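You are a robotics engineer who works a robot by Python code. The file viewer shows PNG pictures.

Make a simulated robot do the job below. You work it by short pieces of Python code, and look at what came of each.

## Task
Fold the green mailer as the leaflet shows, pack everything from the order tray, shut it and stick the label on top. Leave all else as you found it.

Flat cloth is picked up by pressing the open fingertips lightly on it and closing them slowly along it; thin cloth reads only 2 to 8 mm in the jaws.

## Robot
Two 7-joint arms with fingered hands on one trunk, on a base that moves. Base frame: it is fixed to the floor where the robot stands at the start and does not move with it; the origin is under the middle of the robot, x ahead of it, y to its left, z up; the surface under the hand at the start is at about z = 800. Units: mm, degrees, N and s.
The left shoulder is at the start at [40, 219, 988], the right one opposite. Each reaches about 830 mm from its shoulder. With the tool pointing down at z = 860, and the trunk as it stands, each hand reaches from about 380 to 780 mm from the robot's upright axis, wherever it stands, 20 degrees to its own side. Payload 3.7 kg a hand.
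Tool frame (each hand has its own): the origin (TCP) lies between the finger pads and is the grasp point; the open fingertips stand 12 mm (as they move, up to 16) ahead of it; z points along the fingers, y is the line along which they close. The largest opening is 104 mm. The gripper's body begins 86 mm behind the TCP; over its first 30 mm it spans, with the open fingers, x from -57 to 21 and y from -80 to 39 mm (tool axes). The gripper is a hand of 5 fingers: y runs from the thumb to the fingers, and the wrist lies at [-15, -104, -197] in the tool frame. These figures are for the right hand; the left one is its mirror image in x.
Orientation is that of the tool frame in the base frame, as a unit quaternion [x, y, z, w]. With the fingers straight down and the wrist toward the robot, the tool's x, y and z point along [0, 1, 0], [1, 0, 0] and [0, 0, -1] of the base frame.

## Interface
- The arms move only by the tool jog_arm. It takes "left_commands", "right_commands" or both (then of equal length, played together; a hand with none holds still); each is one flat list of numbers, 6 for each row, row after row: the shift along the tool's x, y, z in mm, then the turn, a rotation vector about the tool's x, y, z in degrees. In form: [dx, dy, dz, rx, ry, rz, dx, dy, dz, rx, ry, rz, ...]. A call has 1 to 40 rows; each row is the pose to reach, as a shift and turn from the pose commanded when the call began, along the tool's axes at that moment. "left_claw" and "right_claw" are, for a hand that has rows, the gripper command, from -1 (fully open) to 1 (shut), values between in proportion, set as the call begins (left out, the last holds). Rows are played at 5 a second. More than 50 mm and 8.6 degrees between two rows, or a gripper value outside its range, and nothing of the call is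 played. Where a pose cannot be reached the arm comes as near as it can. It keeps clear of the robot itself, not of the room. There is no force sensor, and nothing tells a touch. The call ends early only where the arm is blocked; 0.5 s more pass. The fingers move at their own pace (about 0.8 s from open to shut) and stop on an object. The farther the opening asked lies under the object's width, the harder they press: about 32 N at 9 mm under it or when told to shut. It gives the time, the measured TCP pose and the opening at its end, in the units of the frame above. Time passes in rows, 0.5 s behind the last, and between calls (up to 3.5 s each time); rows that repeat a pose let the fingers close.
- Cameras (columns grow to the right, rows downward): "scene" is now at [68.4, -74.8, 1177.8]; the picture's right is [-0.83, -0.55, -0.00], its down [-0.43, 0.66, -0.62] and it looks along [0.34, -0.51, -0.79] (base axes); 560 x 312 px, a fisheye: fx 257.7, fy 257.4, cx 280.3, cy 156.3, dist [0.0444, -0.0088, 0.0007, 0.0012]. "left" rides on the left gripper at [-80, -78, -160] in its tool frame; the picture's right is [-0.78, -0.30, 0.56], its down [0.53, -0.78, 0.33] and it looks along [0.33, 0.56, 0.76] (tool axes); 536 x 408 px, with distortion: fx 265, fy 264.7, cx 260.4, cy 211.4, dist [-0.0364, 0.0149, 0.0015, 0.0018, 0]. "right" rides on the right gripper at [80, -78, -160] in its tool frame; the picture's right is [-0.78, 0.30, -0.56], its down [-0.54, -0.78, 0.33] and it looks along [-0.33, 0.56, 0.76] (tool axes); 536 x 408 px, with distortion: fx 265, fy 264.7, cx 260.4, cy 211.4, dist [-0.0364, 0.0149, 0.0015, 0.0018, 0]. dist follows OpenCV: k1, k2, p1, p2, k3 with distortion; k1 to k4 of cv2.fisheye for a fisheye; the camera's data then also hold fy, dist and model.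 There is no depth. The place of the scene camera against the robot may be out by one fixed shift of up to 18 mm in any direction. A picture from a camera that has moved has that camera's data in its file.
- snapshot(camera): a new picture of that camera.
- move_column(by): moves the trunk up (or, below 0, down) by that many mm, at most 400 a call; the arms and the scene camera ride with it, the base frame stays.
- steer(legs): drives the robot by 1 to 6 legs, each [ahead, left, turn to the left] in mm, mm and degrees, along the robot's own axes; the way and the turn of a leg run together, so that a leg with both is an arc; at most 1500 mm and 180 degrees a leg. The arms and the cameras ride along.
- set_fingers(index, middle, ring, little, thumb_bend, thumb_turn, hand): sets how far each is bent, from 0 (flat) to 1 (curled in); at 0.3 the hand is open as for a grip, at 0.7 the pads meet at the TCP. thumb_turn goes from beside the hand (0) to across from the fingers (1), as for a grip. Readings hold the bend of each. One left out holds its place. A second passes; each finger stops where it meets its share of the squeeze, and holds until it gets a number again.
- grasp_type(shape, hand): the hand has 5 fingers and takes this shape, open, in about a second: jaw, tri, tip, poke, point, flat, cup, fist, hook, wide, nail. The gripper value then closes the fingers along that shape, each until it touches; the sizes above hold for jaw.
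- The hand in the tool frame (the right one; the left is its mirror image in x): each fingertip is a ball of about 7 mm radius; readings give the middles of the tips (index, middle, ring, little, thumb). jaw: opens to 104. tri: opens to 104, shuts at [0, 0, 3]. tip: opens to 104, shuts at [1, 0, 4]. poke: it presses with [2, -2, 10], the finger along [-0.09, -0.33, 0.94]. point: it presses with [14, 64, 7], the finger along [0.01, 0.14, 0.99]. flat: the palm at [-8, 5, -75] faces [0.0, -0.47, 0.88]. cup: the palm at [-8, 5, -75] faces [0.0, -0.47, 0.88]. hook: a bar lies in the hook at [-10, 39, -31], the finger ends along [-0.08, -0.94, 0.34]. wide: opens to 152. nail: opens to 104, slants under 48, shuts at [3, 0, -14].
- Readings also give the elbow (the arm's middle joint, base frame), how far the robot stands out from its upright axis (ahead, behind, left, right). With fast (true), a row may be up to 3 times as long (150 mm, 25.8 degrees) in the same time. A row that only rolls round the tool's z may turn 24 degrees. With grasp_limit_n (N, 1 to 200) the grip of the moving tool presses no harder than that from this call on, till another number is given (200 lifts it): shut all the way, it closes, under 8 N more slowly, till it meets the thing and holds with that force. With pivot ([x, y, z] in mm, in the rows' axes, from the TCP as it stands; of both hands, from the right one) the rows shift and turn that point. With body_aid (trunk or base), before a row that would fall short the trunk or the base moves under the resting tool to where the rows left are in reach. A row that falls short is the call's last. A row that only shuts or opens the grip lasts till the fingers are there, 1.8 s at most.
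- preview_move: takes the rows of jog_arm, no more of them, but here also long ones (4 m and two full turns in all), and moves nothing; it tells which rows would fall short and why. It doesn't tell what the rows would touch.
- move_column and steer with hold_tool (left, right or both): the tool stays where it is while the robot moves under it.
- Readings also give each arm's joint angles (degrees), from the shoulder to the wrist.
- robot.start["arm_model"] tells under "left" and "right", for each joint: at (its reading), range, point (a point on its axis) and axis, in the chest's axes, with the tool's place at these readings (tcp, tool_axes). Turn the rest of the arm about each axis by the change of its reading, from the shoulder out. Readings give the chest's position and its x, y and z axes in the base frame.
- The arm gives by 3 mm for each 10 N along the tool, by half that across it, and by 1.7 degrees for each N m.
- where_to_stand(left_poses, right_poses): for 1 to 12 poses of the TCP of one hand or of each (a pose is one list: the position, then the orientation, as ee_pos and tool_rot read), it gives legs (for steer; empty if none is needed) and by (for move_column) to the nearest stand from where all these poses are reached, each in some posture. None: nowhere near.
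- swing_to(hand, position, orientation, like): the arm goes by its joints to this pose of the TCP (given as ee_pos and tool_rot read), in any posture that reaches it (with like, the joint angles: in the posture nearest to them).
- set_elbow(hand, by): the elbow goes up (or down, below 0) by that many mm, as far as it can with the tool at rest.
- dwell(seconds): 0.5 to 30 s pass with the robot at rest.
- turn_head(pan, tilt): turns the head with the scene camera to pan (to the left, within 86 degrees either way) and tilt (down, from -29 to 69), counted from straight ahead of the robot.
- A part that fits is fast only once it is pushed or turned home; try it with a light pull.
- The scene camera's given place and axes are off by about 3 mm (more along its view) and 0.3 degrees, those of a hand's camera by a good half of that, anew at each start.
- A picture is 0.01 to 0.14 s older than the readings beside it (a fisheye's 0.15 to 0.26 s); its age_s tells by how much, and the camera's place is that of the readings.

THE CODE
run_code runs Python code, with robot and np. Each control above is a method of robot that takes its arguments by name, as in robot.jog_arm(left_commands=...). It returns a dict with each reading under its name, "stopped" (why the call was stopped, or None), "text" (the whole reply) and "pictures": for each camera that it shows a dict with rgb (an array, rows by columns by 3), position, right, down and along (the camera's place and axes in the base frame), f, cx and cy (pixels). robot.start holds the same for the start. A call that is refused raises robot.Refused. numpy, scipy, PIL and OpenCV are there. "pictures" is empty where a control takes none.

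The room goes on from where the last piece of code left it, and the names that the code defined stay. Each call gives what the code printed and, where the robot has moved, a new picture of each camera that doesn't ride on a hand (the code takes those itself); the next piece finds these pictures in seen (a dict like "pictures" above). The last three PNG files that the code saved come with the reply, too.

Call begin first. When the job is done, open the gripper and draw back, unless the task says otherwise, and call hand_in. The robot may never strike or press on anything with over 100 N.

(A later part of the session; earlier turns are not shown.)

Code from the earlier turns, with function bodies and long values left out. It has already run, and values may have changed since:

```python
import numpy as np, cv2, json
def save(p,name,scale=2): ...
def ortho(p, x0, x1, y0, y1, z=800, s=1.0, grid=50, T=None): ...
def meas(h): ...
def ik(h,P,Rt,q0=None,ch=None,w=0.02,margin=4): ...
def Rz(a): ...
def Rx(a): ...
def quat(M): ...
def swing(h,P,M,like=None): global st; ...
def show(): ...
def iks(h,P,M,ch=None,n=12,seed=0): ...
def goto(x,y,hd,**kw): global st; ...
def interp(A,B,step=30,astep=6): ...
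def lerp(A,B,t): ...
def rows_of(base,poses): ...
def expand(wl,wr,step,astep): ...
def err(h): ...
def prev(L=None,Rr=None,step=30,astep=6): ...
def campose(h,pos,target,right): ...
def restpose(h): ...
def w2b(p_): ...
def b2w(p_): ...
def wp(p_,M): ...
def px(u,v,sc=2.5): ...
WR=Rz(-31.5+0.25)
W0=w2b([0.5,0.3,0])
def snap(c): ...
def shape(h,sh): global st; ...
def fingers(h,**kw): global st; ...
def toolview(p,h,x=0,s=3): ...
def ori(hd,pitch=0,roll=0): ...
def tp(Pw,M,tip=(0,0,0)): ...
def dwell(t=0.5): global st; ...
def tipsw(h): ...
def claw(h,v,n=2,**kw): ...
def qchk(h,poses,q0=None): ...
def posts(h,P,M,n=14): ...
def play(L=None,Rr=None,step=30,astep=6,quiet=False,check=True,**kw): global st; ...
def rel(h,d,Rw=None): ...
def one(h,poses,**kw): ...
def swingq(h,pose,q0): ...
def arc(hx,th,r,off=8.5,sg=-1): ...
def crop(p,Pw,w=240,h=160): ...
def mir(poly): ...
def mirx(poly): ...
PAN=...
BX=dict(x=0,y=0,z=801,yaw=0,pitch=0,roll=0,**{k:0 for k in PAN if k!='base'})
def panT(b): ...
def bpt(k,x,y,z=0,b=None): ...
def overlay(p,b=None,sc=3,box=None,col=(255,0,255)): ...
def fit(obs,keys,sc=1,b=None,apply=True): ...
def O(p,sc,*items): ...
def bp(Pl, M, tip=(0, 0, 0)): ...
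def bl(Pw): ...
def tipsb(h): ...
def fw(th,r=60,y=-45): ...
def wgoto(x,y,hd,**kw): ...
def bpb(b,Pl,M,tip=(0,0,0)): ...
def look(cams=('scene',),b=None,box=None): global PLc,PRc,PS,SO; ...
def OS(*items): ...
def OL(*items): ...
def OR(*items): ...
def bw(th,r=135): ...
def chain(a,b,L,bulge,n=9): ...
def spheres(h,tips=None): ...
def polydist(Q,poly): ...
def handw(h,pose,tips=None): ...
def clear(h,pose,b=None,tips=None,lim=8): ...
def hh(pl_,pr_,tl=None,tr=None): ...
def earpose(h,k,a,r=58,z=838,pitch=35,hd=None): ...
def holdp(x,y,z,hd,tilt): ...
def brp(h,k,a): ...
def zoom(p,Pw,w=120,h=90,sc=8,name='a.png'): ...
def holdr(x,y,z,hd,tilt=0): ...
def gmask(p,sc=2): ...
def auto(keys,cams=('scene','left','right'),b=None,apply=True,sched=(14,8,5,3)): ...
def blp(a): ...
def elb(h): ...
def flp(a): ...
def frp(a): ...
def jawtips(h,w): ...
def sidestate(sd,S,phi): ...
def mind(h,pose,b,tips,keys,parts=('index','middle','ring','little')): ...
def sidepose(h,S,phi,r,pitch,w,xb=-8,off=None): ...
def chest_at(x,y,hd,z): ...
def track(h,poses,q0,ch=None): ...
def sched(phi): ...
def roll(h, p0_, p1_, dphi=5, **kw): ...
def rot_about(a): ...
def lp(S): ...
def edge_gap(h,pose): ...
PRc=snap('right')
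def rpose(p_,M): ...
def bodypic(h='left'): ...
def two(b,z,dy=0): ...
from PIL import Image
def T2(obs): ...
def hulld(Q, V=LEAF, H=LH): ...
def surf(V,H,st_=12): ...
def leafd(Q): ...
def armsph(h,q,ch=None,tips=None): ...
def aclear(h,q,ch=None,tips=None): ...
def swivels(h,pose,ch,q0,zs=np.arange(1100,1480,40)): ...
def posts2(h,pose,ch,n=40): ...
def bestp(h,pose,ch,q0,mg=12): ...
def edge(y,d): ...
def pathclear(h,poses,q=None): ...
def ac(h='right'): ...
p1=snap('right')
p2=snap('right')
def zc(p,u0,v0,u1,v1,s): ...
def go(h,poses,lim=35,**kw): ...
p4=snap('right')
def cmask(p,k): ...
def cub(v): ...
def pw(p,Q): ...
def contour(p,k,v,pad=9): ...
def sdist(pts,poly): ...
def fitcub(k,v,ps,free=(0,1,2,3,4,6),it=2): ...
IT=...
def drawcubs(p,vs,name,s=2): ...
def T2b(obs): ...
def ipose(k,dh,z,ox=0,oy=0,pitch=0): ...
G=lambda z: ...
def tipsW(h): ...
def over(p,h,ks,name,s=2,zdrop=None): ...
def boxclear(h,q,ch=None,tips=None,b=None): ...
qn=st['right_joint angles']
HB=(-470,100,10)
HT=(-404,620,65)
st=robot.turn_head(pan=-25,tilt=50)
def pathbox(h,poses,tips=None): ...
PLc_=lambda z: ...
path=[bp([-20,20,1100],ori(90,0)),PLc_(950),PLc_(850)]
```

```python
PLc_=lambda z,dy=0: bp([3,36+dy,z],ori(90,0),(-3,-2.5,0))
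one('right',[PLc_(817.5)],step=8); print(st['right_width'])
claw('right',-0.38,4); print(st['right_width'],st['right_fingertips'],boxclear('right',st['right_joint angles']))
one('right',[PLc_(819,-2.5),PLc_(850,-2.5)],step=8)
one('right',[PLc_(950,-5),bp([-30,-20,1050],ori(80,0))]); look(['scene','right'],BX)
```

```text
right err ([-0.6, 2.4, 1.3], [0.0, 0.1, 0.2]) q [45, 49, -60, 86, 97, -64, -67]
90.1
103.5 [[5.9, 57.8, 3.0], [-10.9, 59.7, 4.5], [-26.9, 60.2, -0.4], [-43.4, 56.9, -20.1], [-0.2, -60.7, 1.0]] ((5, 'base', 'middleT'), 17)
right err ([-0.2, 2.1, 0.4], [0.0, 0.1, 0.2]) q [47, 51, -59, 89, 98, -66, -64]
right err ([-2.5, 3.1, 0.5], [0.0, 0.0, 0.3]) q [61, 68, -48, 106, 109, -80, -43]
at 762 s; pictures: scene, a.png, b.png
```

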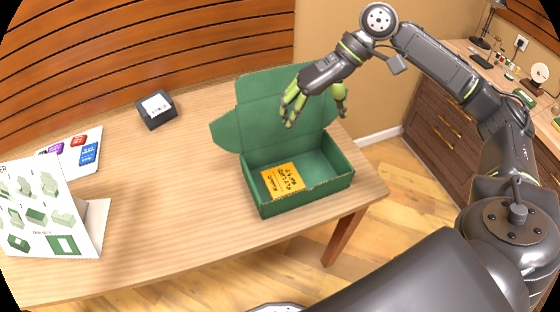

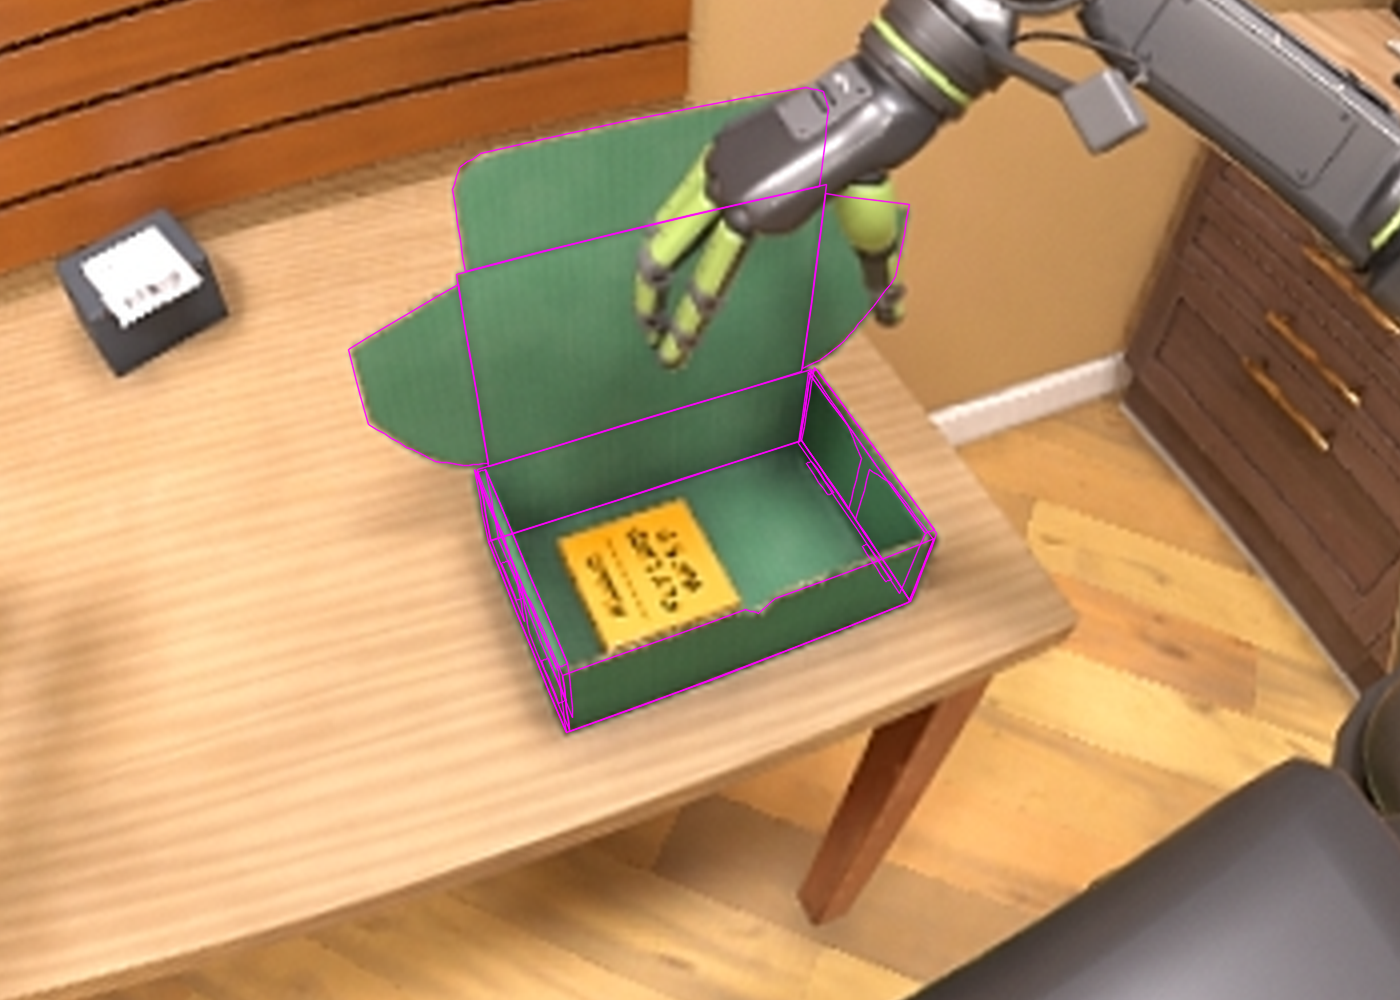

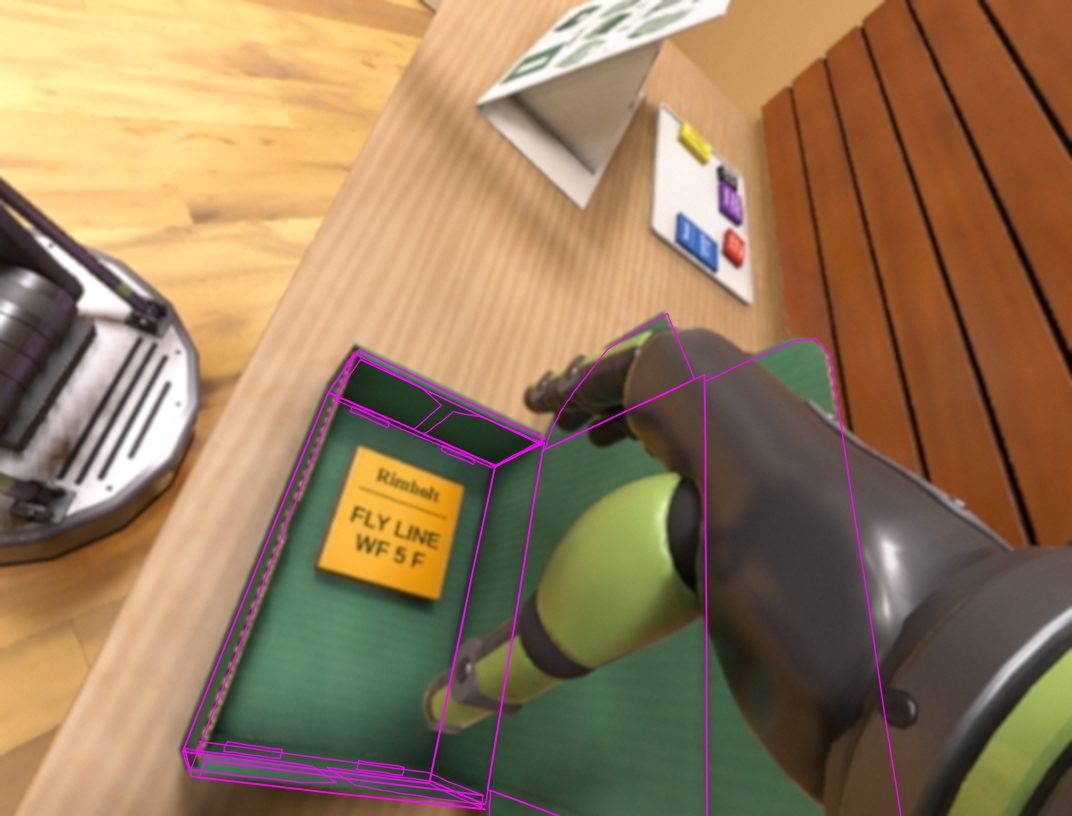

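```python
IN={}
def b2v(x,y,a,k,z0): 
    c=Rz(BX['yaw'])@[x,y,0]+[BX['x'],BX['y'],0]; v=IT[k]; return np.array([c[0],c[1],BX['yaw']+a,v[3],v[4],z0,z0+v[6]-v[5]])
def v2b(v): return np.r_[(Rz(-BX['yaw'])@[v[0]-BX['x'],v[1]-BX['y'],0])[:2],v[2]-BX['yaw']].round(1)
IN['orange'],e=fitcub('orange',b2v(3,38,0,'orange',803),[PS,PRc],free=(0,1,2)); print(v2b(IN['orange']),e)
def carry(): return rpose([300,-440,1200],ori(30,0))
one('right',[bp([-60,-60,1170],ori(60,0)),carry()])
wgoto(*HT); st=robot.turn_head(pan=-50,tilt=40); ac()
G=lambda z: ipose('blue',0,z,ox=-3)
for x in pathclear('right',expand(None,[tp([260,640,1120],ori(45,0)),G(950),G(813)],30,6)['right'])[::2]: print(x)
```

```text
[ 2.  38.4  0.3] 0.3602730290652003
right err ([-0.6, 1.7, 0.3], [-0.1, 0.2, 0.1]) q [74, 108, -42, 111, 120, -83, -18]
base [241.9, 405.5, 33.7] None
W [-409.  618.    0.] 65.0
right (('leaf', 'indexT', 134), ('wall', 'fore', 314)) elbow [  54.  362. 1257.]
(133, 'indexT', 304, 0.0, [74, 111, -46, 111, 119, -79, -17])
(140, 'thumbT', 266, 0.0, [73, 115, -50, 110, 114, -73, -13])
(143, 'thumbT', 229, 0.0, [71, 118, -54, 109, 109, -68, -6])
(153, 'thumbT', 195, 0.0, [69, 119, -57, 108, 103, -63, 2])
(167, 'thumbT', 164, 0.0, [66, 119, -60, 105, 97, -59, 11])
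(158, 'thumb', 157, 0.0, [64, 120, -67, 109, 85, -52, 29])
(145, 'fore', 152, 0.0, [62, 117, -74, 110, 70, -49, 50])
(116, 'fore', 145, 0.0, [62, 113, -81, 109, 58, -51, 70])
(89, 'fore', 142, 0.0, [60, 108, -89, 107, 48, -49, 83])
(68, 'fore', 142, 0.0, [59, 102, -96, 102, 40, -43, 93])
(55, 'fore', 142, 0.0, [56, 96, -102, 96, 31, -38, 105])
at 774 s; pictures: scene
```

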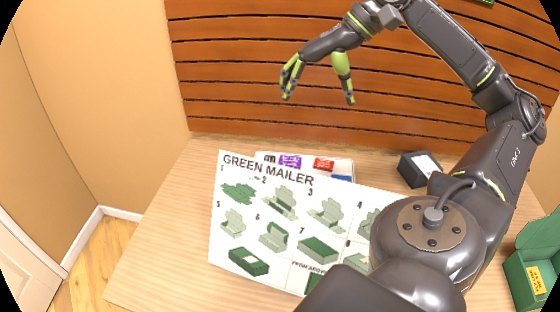

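```python
shape('right','tri'); claw('right',-1,3)
G=lambda z: ipose('blue',0,z,pitch=0.7)
go('right',[tp([260,640,1120],ori(45,0)),G(950)]); go('right',[G(880)]); go('right',[G(838)],step=15); dwell(0.5)
p=snap('right'); over(p,'right',['blue','red'],'a.png',3,810); print(fitcub('blue',IT['blue'],[p],free=(0,1,2))); print(tipsW('right').round(1))
print(fitcub('blue',IT['blue'],[p,p1,p2,p4],free=(0,1,2,3,4,6)))
```

```text
right err ([-2.1, -2.1, 0.5], [-0.1, -0.2, -0.1]) q [58, 111, -83, 109, 51, -50, 81]
right (('leaf', 'fore', 100), ('wall', 'middle', 144)) elbow [  47.  361. 1272.]
right err ([-1.9, -1.5, -0.4], [-0.1, -0.2, -0.1]) q [56, 105, -93, 105, 39, -44, 94]
right (('leaf', 'fore', 68), ('wall', 'middle', 144)) elbow [  72.  385. 1252.]
right err ([-0.2, -1.6, -0.8], [-0.1, -0.2, 0.1]) q [54, 100, -98, 100, 32, -40, 102]
right (('leaf', 'fore', 56), ('wall', 'middle', 143)) elbow [  83.  400. 1235.]
(array([293.29751664, 613.23776815,   5.45471338,  90.93621057,
        68.07943211, 802.        , 812.3981362 ]), 0.5444534577924358)
[[351.5 628.1 835.4]
 [354.2 610.1 835. ]
 [288.2 587.9 892.2]
 [288.9 575.2 898.8]
 [235.  608.5 835.9]]
(array([291.98886853, 614.06407804,   5.66557545,  90.33662627,
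        66.5202691 , 802.        , 815.14305936]), 0.5040968790426754)
at 785 s; pictures: scene, a.png
```

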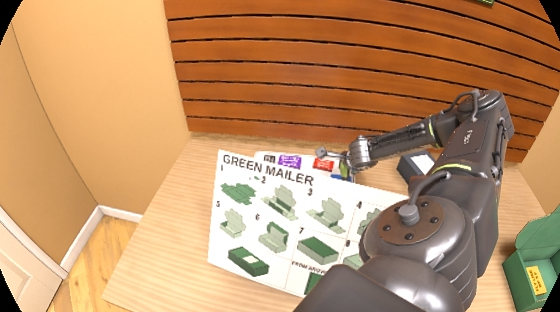

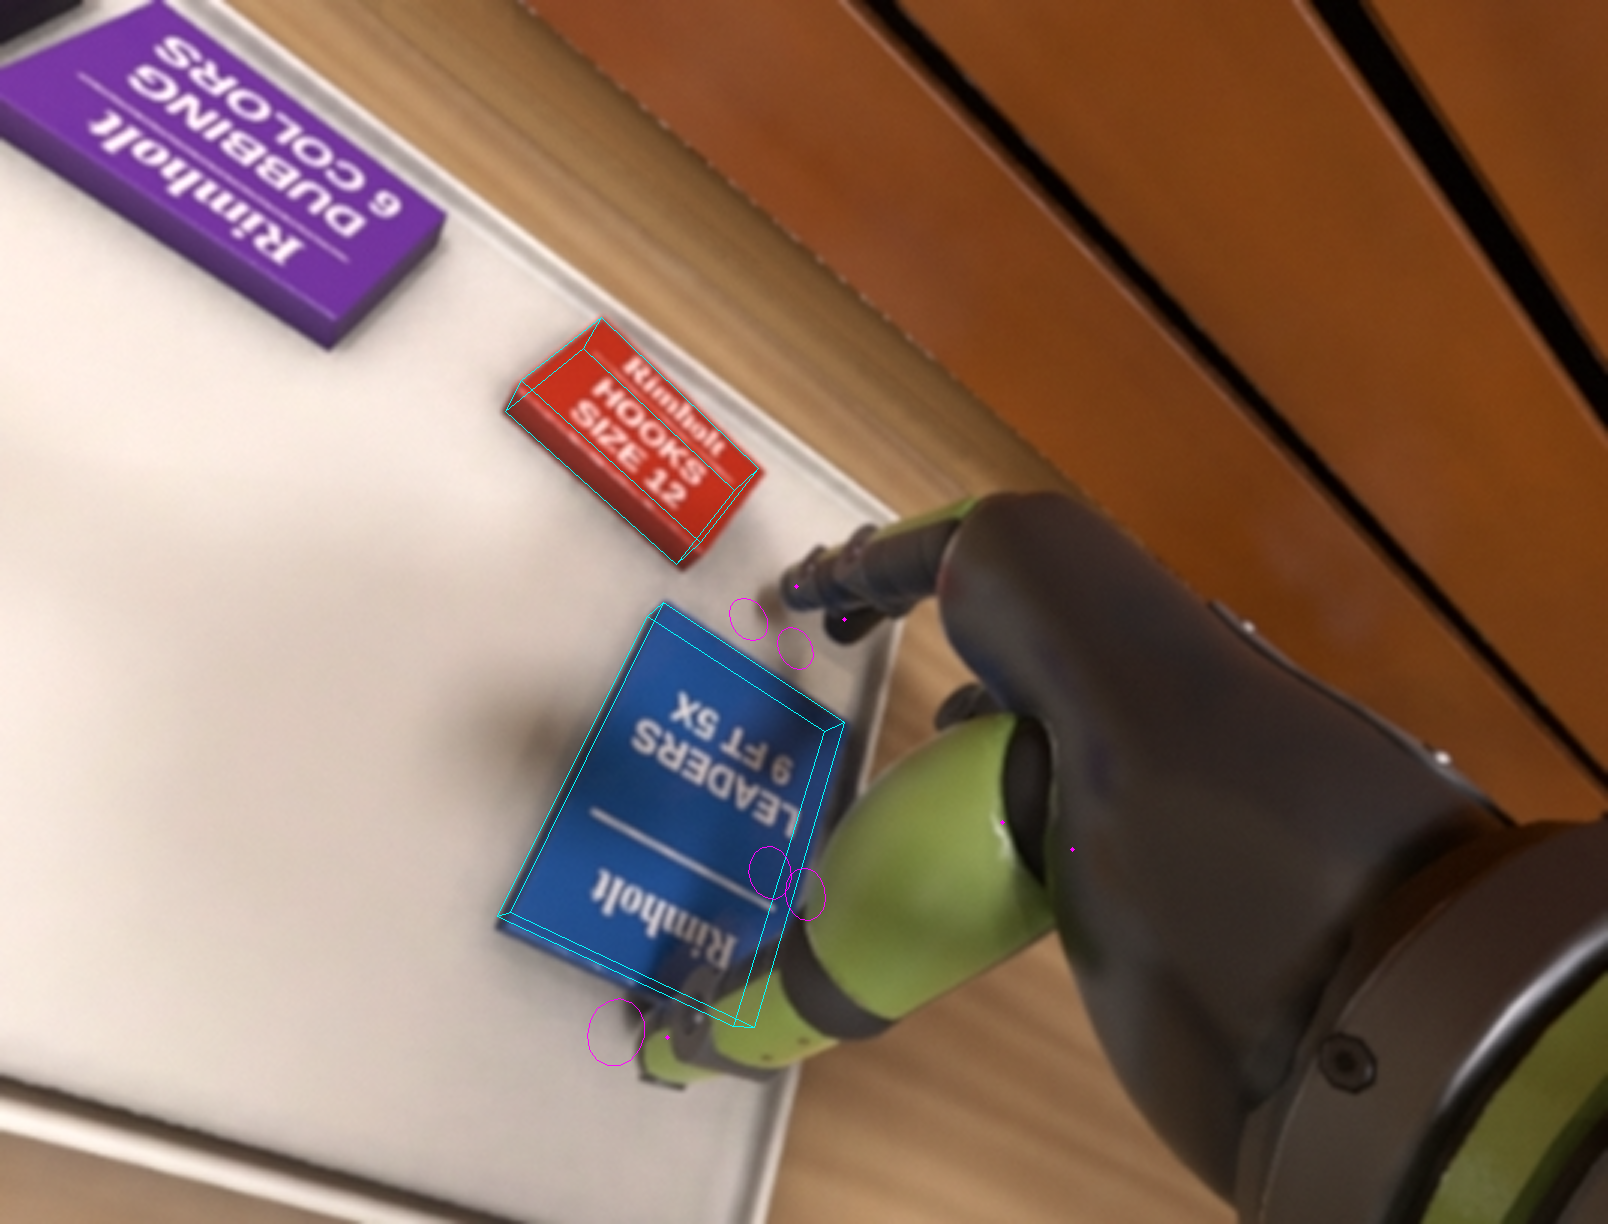

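```python
IT['blue'][:5]=[291.3,614.5,5.6,93.5,68]
go('right',[G(821)],step=8)
for z in (818,816,815,814,813):
    one('right',[G(z)],quiet=True); print(z,err('right'),tipsW('right')[[0,1,4]].round(1).tolist(),st['right_width'])
p=snap('right'); over(p,'right',['blue'],'a.png',3)
```

```text
right err ([0.3, -2.3, -0.4], [-0.0, -0.1, -0.1]) q [53, 98, -100, 99, 29, -39, 106]
right (('leaf', 'fore', 52), ('wall', 'middle', 145)) elbow [  88.  409. 1227.]
818 ([-0.2, -2.1, 0.1], [-0.1, -0.2, -0.1]) [[350.0, 627.4, 816.0], [352.6, 609.4, 815.6], [233.5, 607.8, 816.5]] 97.2
816 ([0.4, -2.1, -1.4], [-0.1, -0.2, 0.1]) [[350.4, 627.9, 812.5], [353.1, 609.8, 812.1], [234.0, 608.0, 813.0]] 97.2
815 ([-1.1, -1.4, 0.1], [-0.1, -0.2, -0.1]) [[348.8, 627.5, 813.0], [351.5, 609.5, 812.6], [232.4, 607.9, 813.5]] 97.2
814 ([-1.4, -1.4, 0.8], [-0.2, -0.3, -0.1]) [[348.6, 627.4, 812.9], [351.2, 609.3, 812.4], [232.1, 607.8, 813.0]] 97.2
813 ([-0.4, -1.5, 1.7], [-0.2, -0.3, -0.0]) [[349.5, 627.9, 812.8], [352.5, 609.3, 811.7], [233.0, 608.2, 812.9]] 97.4
at 791 s; pictures: scene, a.png
```

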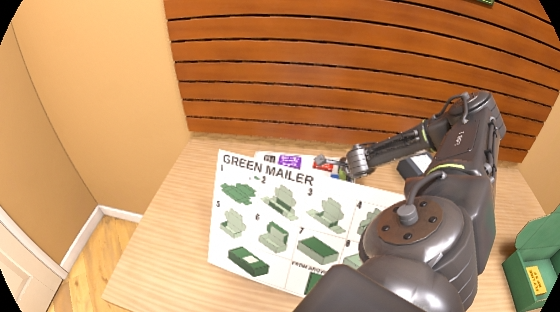

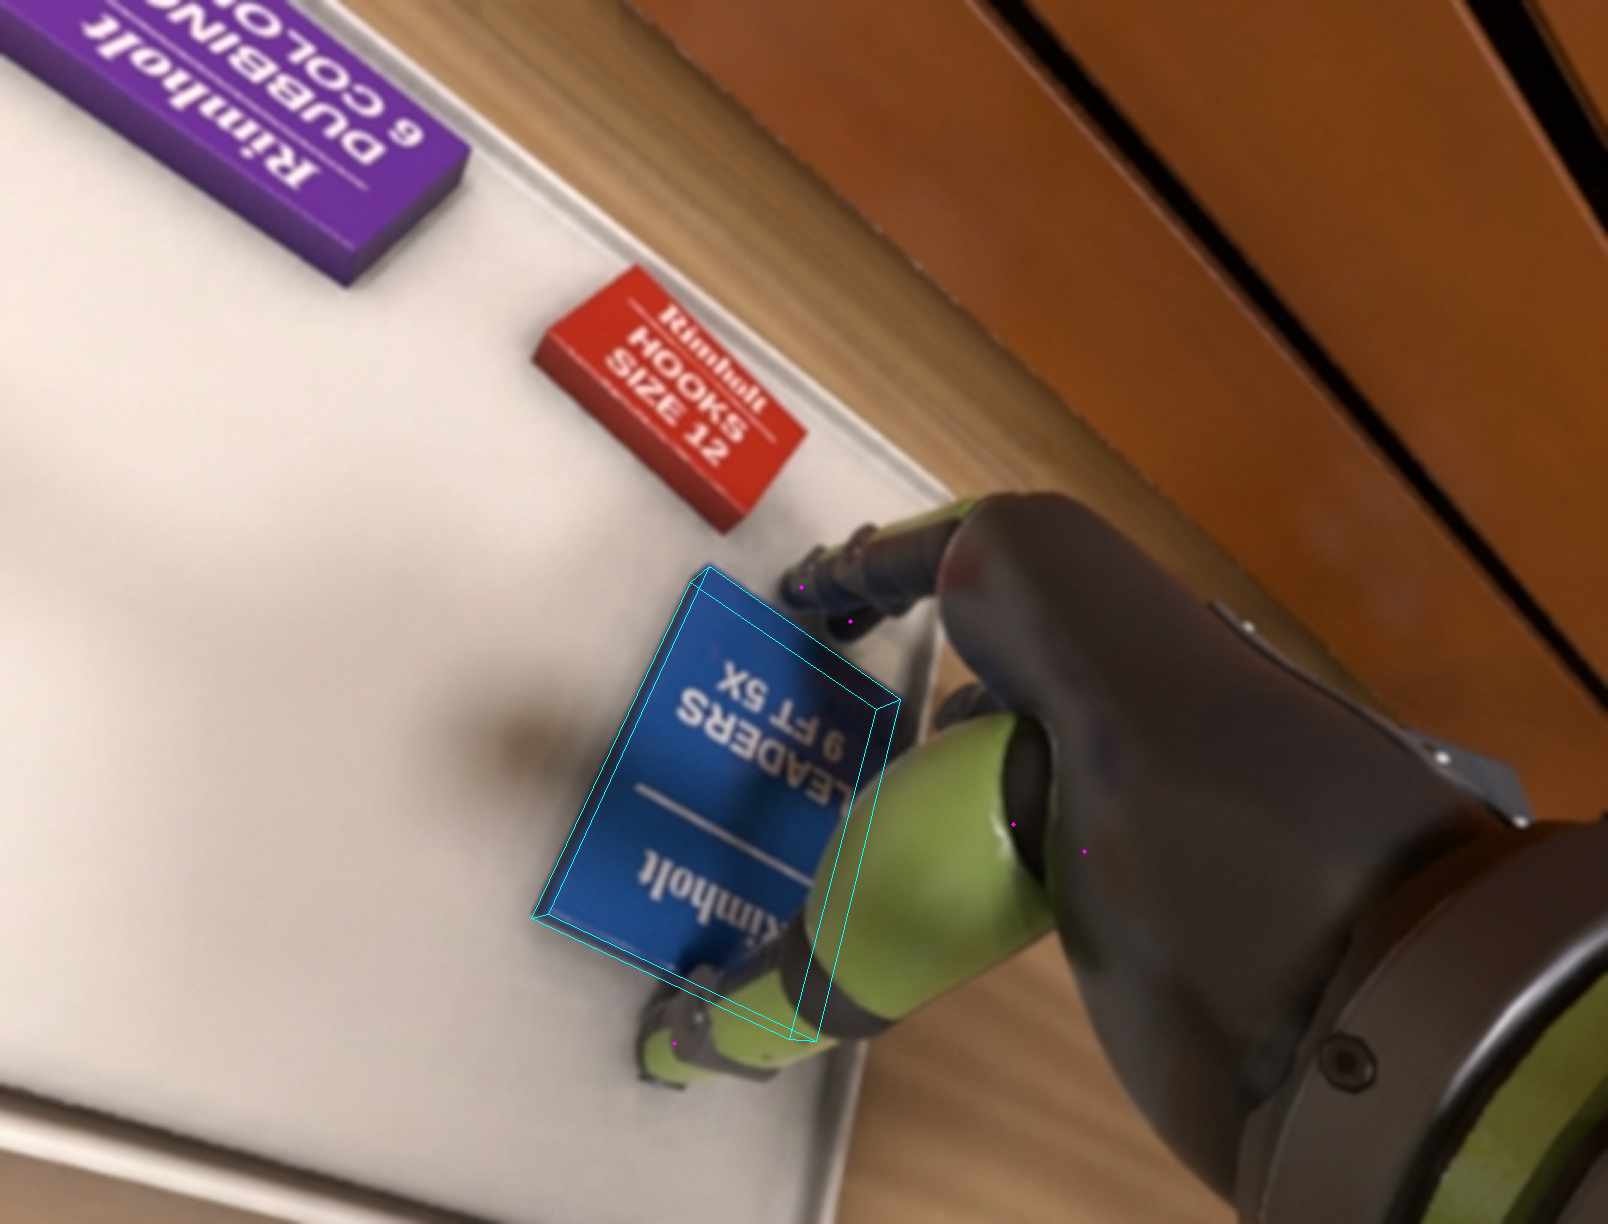

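```python
one('right',[G(815.5)],quiet=True)
claw('right',-0.3,5,grasp_limit_n=12); print(st['right_width'],st['right_fingertips'],err('right'))
go('right',[G(840)],step=6); print(st['right_width'],st['right_fingertips'])
p=snap('right'); over(p,'right',['blue'],'a.png',2)
```

```text
91.9 [[8.6, 53.0, 4.0], [-9.1, 53.6, 3.8], [-24.8, -7.1, -63.5], [-36.0, -7.0, -69.3], [0.4, -51.7, 2.9]] ([-1.2, -2.5, -0.5], [-0.1, -0.0, -0.1])
right err ([-0.6, -0.1, 0.5], [-0.1, -0.0, -0.1]) q [54, 100, -97, 101, 33, -41, 102]
right (('leaf', 'fore', 56), ('wall', 'middle', 149)) elbow [  83.  402. 1235.]
92.0 [[9.0, 53.1, 4.9], [-9.1, 53.6, 3.8], [-24.9, -3.6, -65.6], [-36.9, -5.1, -70.5], [-1.1, -52.0, 2.8]]
at 797 s; pictures: scene, a.png
```

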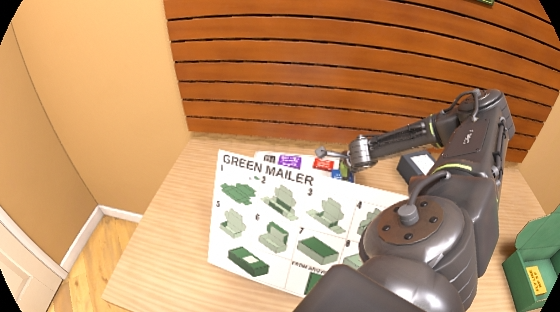

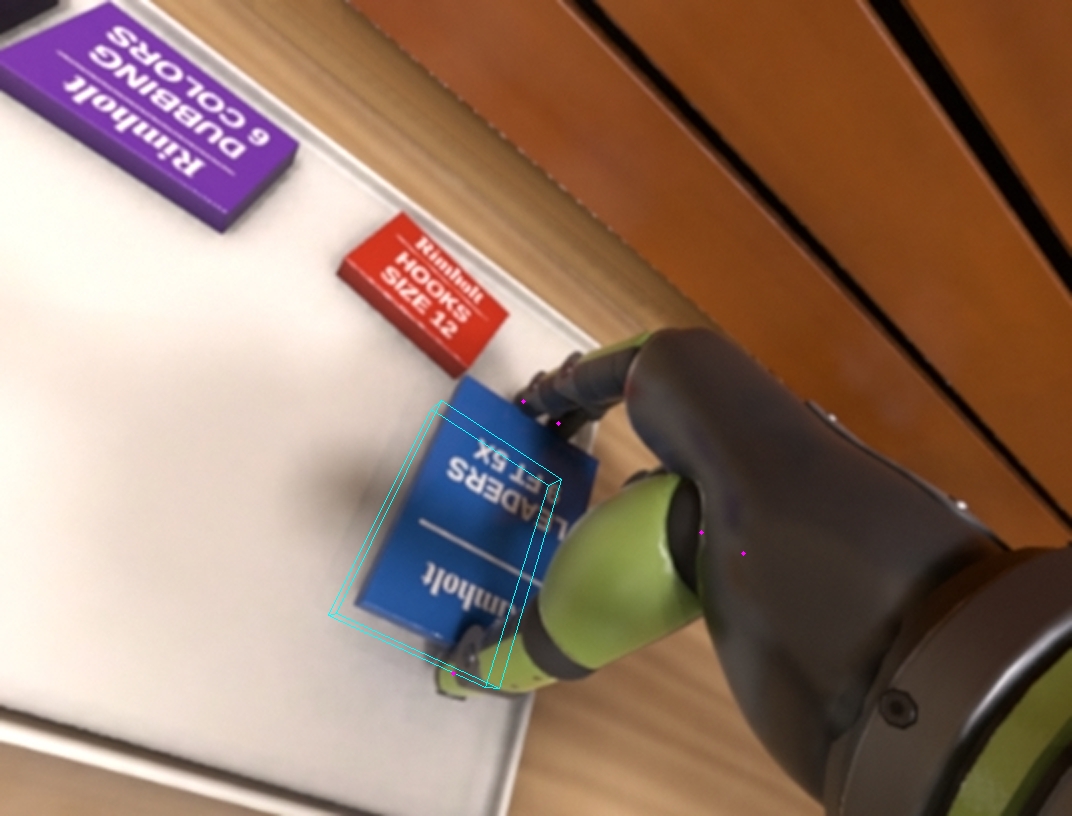

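```python
go('right',[G(900)],step=15); go('right',[tp([270,560,980],ori(50,-5))],step=20,astep=5); dwell(1); p5=snap('right'); save(p5,'a.png',2); print(st['right_width'],st['right_fingertips'])
Image.fromarray(ortho(p5,130,480,520,980,804,2.5,50,(W0,WR))).save('b.png')
```

```text
right err ([0.4, -0.3, -0.2], [-0.2, 0.1, -0.1]) q [58, 107, -91, 106, 43, -46, 89]
right (('leaf', 'fore', 75), ('wall', 'middle', 149)) elbow [  59.  374. 1254.]
right err ([-1.0, -0.1, -0.0], [-0.2, -0.0, -0.0]) q [60, 123, -86, 100, 112, -36, -16]
right (('leaf', 'cam', 123), ('wall', 'palm', 182)) elbow [   2.  323. 1296.]
93.7 [[9.0, 53.1, 4.9], [-9.0, 52.3, 3.8], [-24.9, -3.6, -65.6], [-36.9, -5.1, -70.5], [-1.1, -51.7, 2.8]]
at 803 s; pictures: scene, a.png, b.png
```

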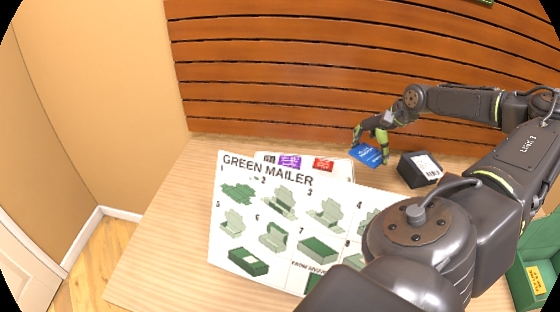

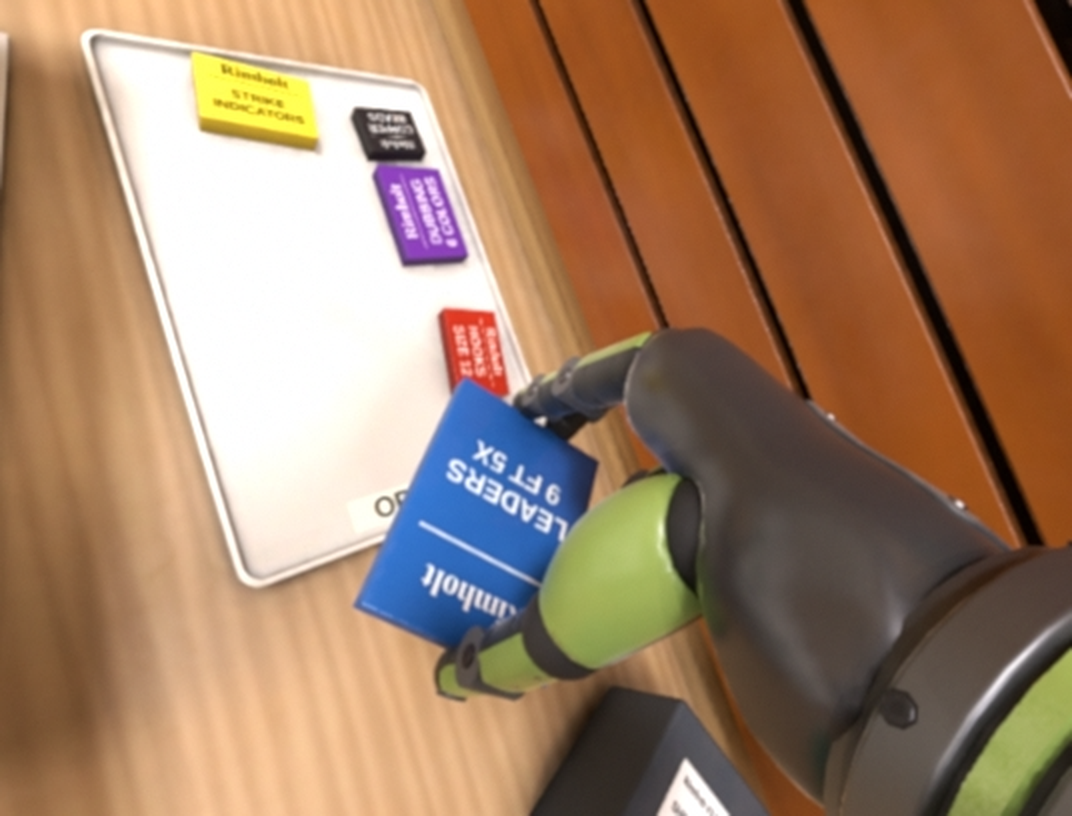

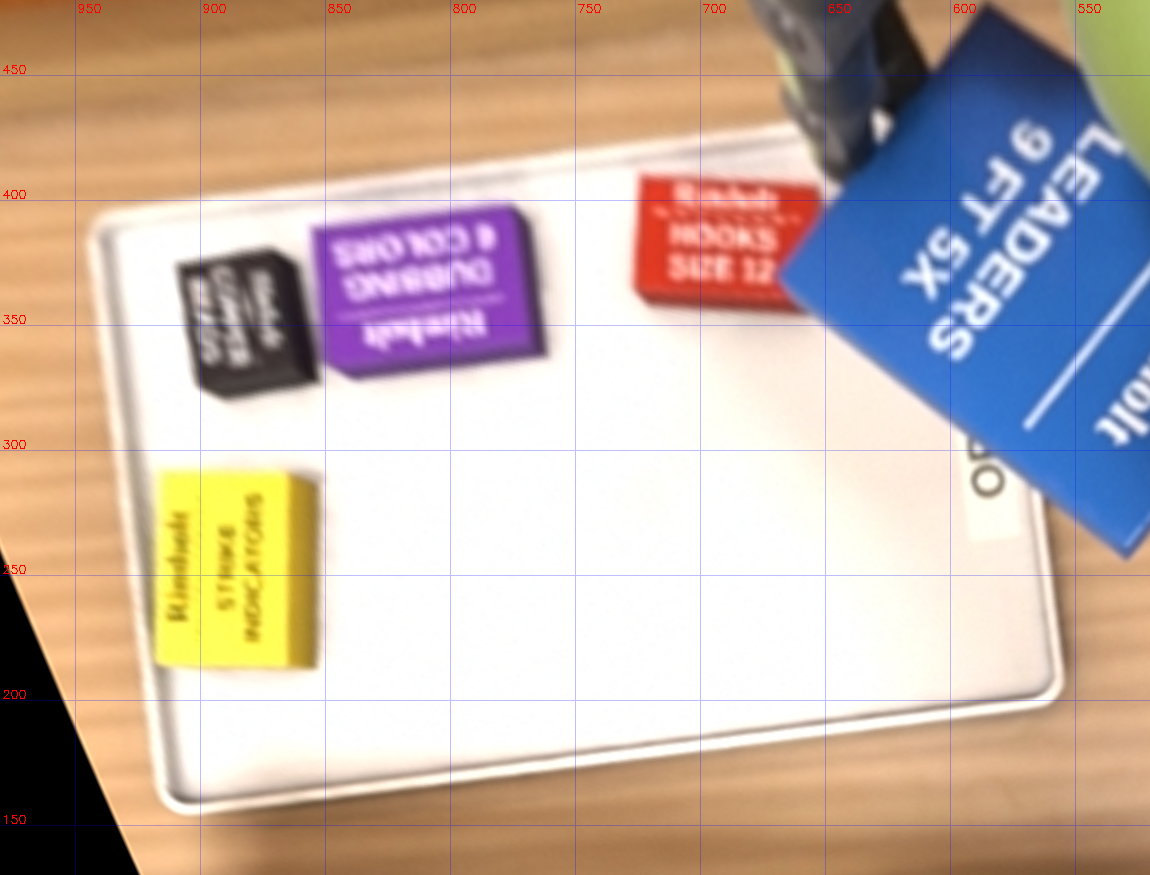

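```python
def tobox():
    global st
    go('right',[tp([230,640,1120],ori(70,0)),carry()]); wgoto(*HB); st=robot.turn_head(pan=-25,tilt=50); print('width',st['right_width'])
def totray():
    global st
    one('right',[bp([-60,-60,1170],ori(40,0)),carry()]); wgoto(*HT); st=robot.turn_head(pan=-50,tilt=40); ac()
tobox()
PLc_=lambda z,dx=0: bp([0+dx,-49,z],ori(0,0.7))
path=[bp([-30,-49,1100],ori(10,0)),PLc_(980,-5),PLc_(900),PLc_(850)]
for r_ in pathbox('right',path+[PLc_(816)])[::2]: print(r_)
```

```text
right err ([-0.5, -0.3, -0.7], [-0.1, 0.1, 0.1]) q [63, 114, -37, 111, 126, -76, -23]
right (('leaf', 'indexT', 130), ('wall', 'fore', 315)) elbow [  35.  348. 1285.]
base [-81.3, -6.0, -21.6] None
W [-472.   98.    0.] 9.6
width 93.9
(((186, 'T', 'middle'), 379), 0.0, [61, 113, -37, 115, 122, -72, -17])
(((142, 'T', 'middle'), 334), 0.0, [54, 107, -33, 121, 111, -66, 0])
(((102, 'T', 'middle'), 290), 0.0, [50, 96, -28, 125, 95, -70, 18])
(((67, 'T', 'middle'), 251), 0.0, [53, 80, -30, 127, 79, -81, 32])
(((44, 'T', 'middle'), 215), 0.0, [51, 74, -35, 127, 68, -82, 40])
(((33, 'T', 'middle'), 182), 0.0, [45, 73, -38, 127, 59, -77, 46])
(((23, 'lid', 'middle'), 156), 0.0, [40, 71, -42, 125, 49, -74, 52])
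(((18, 'lid', 'middle'), 143), 0.0, [34, 69, -45, 122, 41, -67, 54])
(((15, 'lid', 'middle'), 139), 0.0, [29, 66, -48, 118, 34, -61, 55])
(((14, 'B', 'middle'), 98), 0.0, [25, 63, -50, 113, 28, -57, 56])
at 815 s; pictures: scene
```

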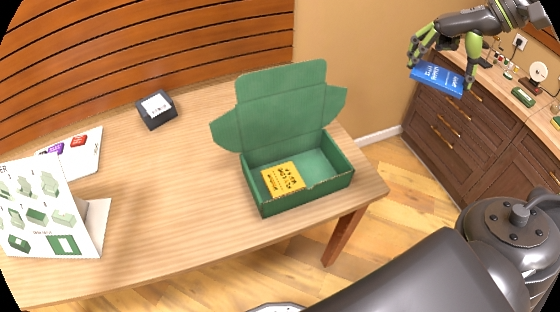

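```python
one('right',path); print(boxclear('right',st['right_joint angles']),st['right_width'],clear('right',meas('right'),lim=20)); look(['scene','right'],BX)
print(v2b(fitcub('orange',IN['orange'],[PRc],free=(0,1,2))[0]))
```

```text
right err ([-0.1, -0.7, -0.4], [0.1, 0.1, 0.1]) q [20, 62, -40, 116, 30, -61, 51]
((14, 'B', 'middle'), 116) 93.5 B/middle:14 lid/middle:14 F/thumb:19
[ 2.3 37.7  0.1]
at 822 s; pictures: scene, a.png, b.png
```

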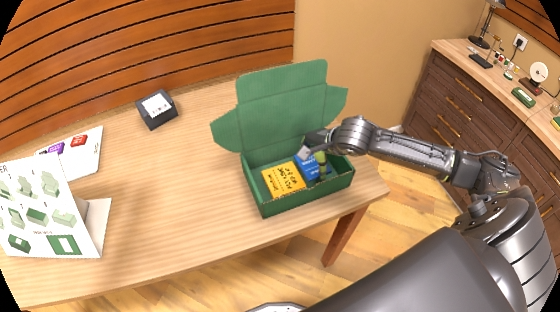

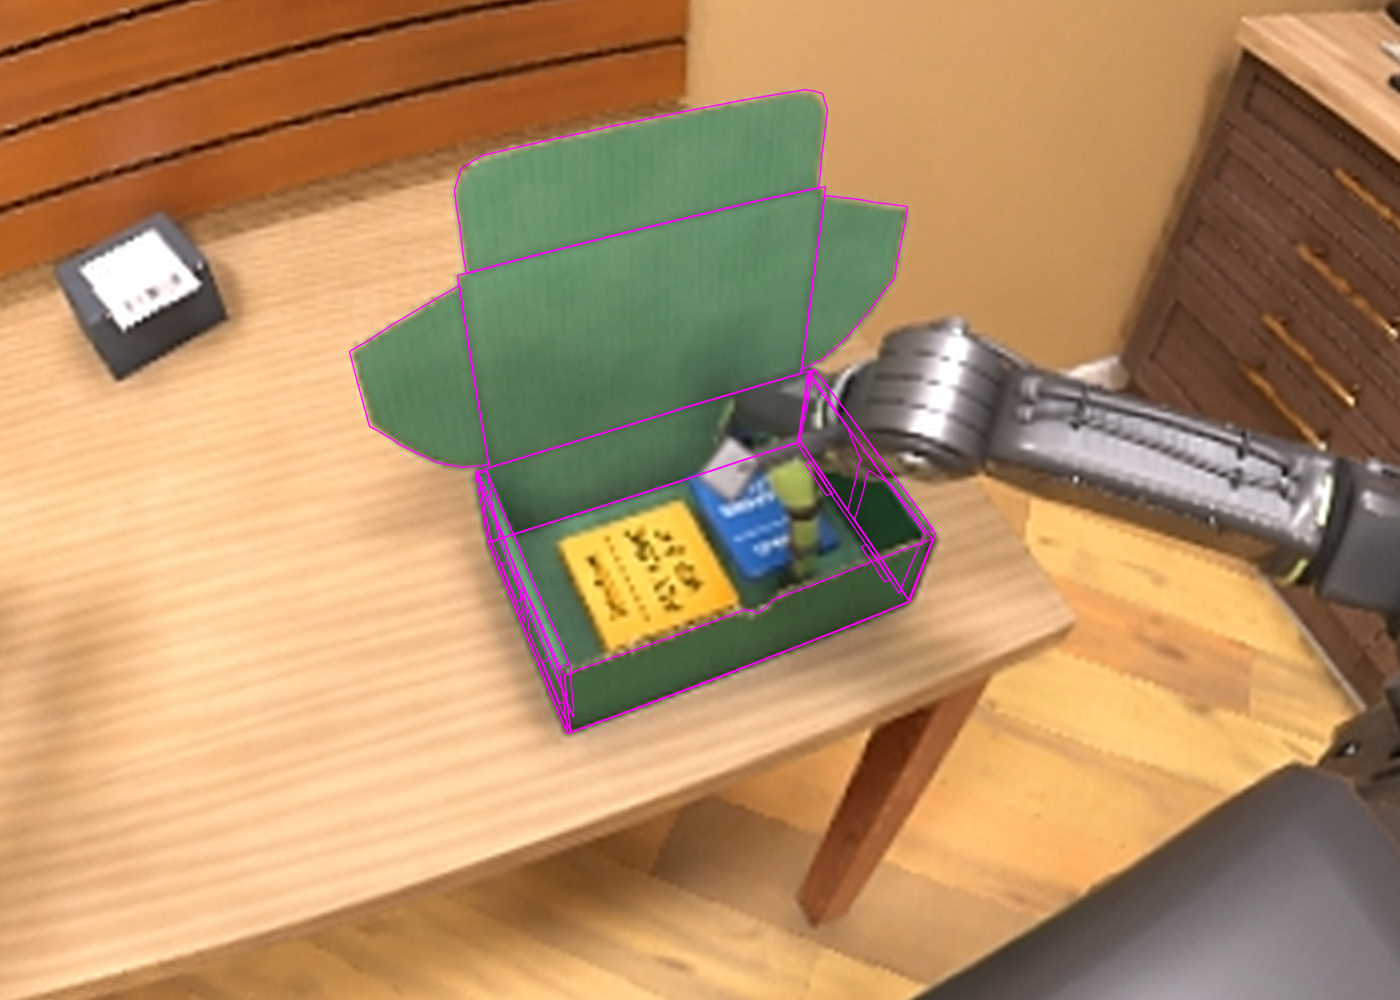

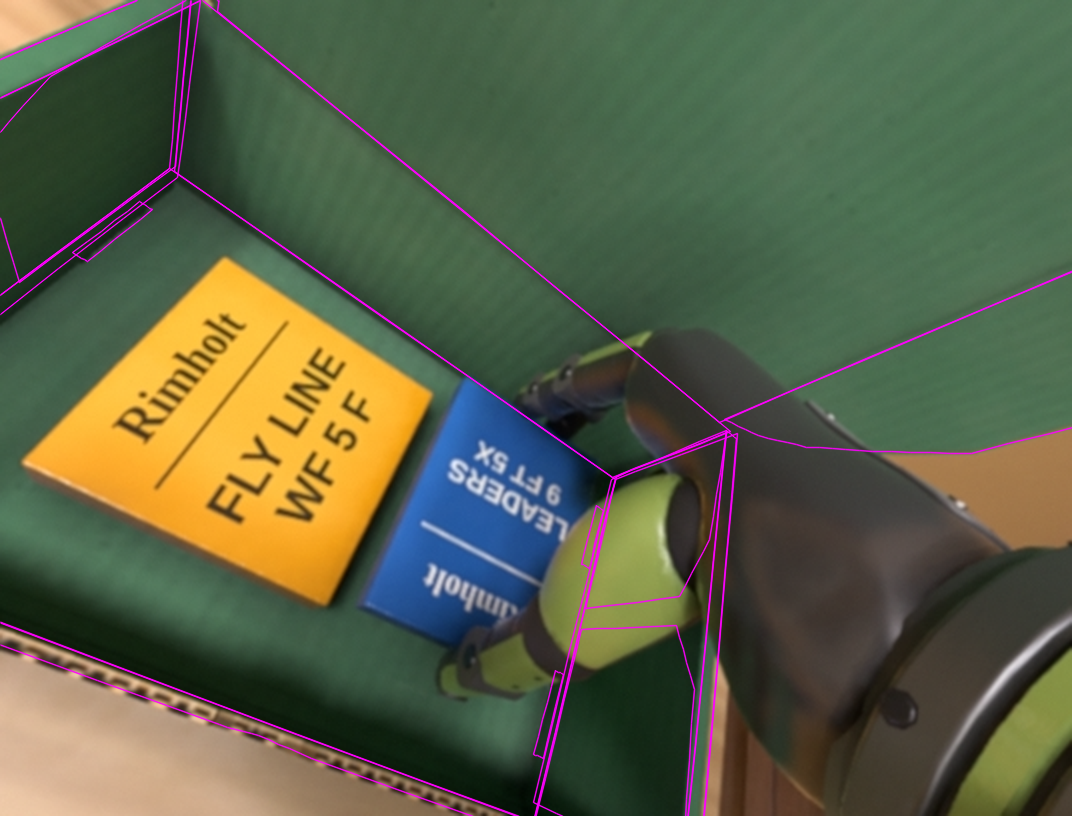

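```python
one('right',[PLc_(815.5)],step=8); print(clear('right',meas('right'),lim=20))
claw('right',-1,4); print(st['right_width'],clear('right',meas('right'),lim=20))
one('right',[PLc_(850)],step=8)
one('right',[PLc_(950,-3),bp([-40,-49,1030],ori(10,-10))]); look(['scene','right'],BX)
IT['blue'][5:]=[804,815]
IN['blue'],e=fitcub('blue',b2v(0,-49,0,'blue',803),[PS,PRc],free=(0,1,2)); print(v2b(IN['blue']),e)
```

```text
right err ([-0.4, -1.8, 0.7], [0.1, 0.1, 0.1]) q [18, 59, -42, 111, 26, -57, 52]
base/middleT:2 base/indexT:2 base/thumbT:3 table/middleT:5 table/indexT:5 table/thumbT:6 base/index:12 base/middle:13 B/middle:14 PR/little:14 IR/little:14 table/index:14 base/thumb:15 table/middle:15 PR/palm:19 IR/palm:19 F/thumb:19
101.5 base/middleT:3 base/thumbT:5 base/indexT:5 table/middleT:5 table/thumbT:7 table/indexT:7 B/middle:10 F/thumb:14 base/middle:14 base/index:14 B/middleT:15 B/indexT:15 F/thumbT:15 PR/little:16 IR/little:16 table/middle:16 base/thumb:16 table/index:17 B/index:18 PR/palm:19 IR/palm:19
right err ([-1.0, -2.2, 0.9], [0.1, 0.1, 0.1]) q [20, 62, -40, 116, 30, -61, 51]
right err ([-0.8, -1.1, 0.4], [-0.2, -0.0, -0.0]) q [43, 68, -30, 124, 68, -90, 36]
[ -0.1 -48.7   0.6] 0.2410264678567996
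at 832 s; pictures: scene, a.png, b.png
```

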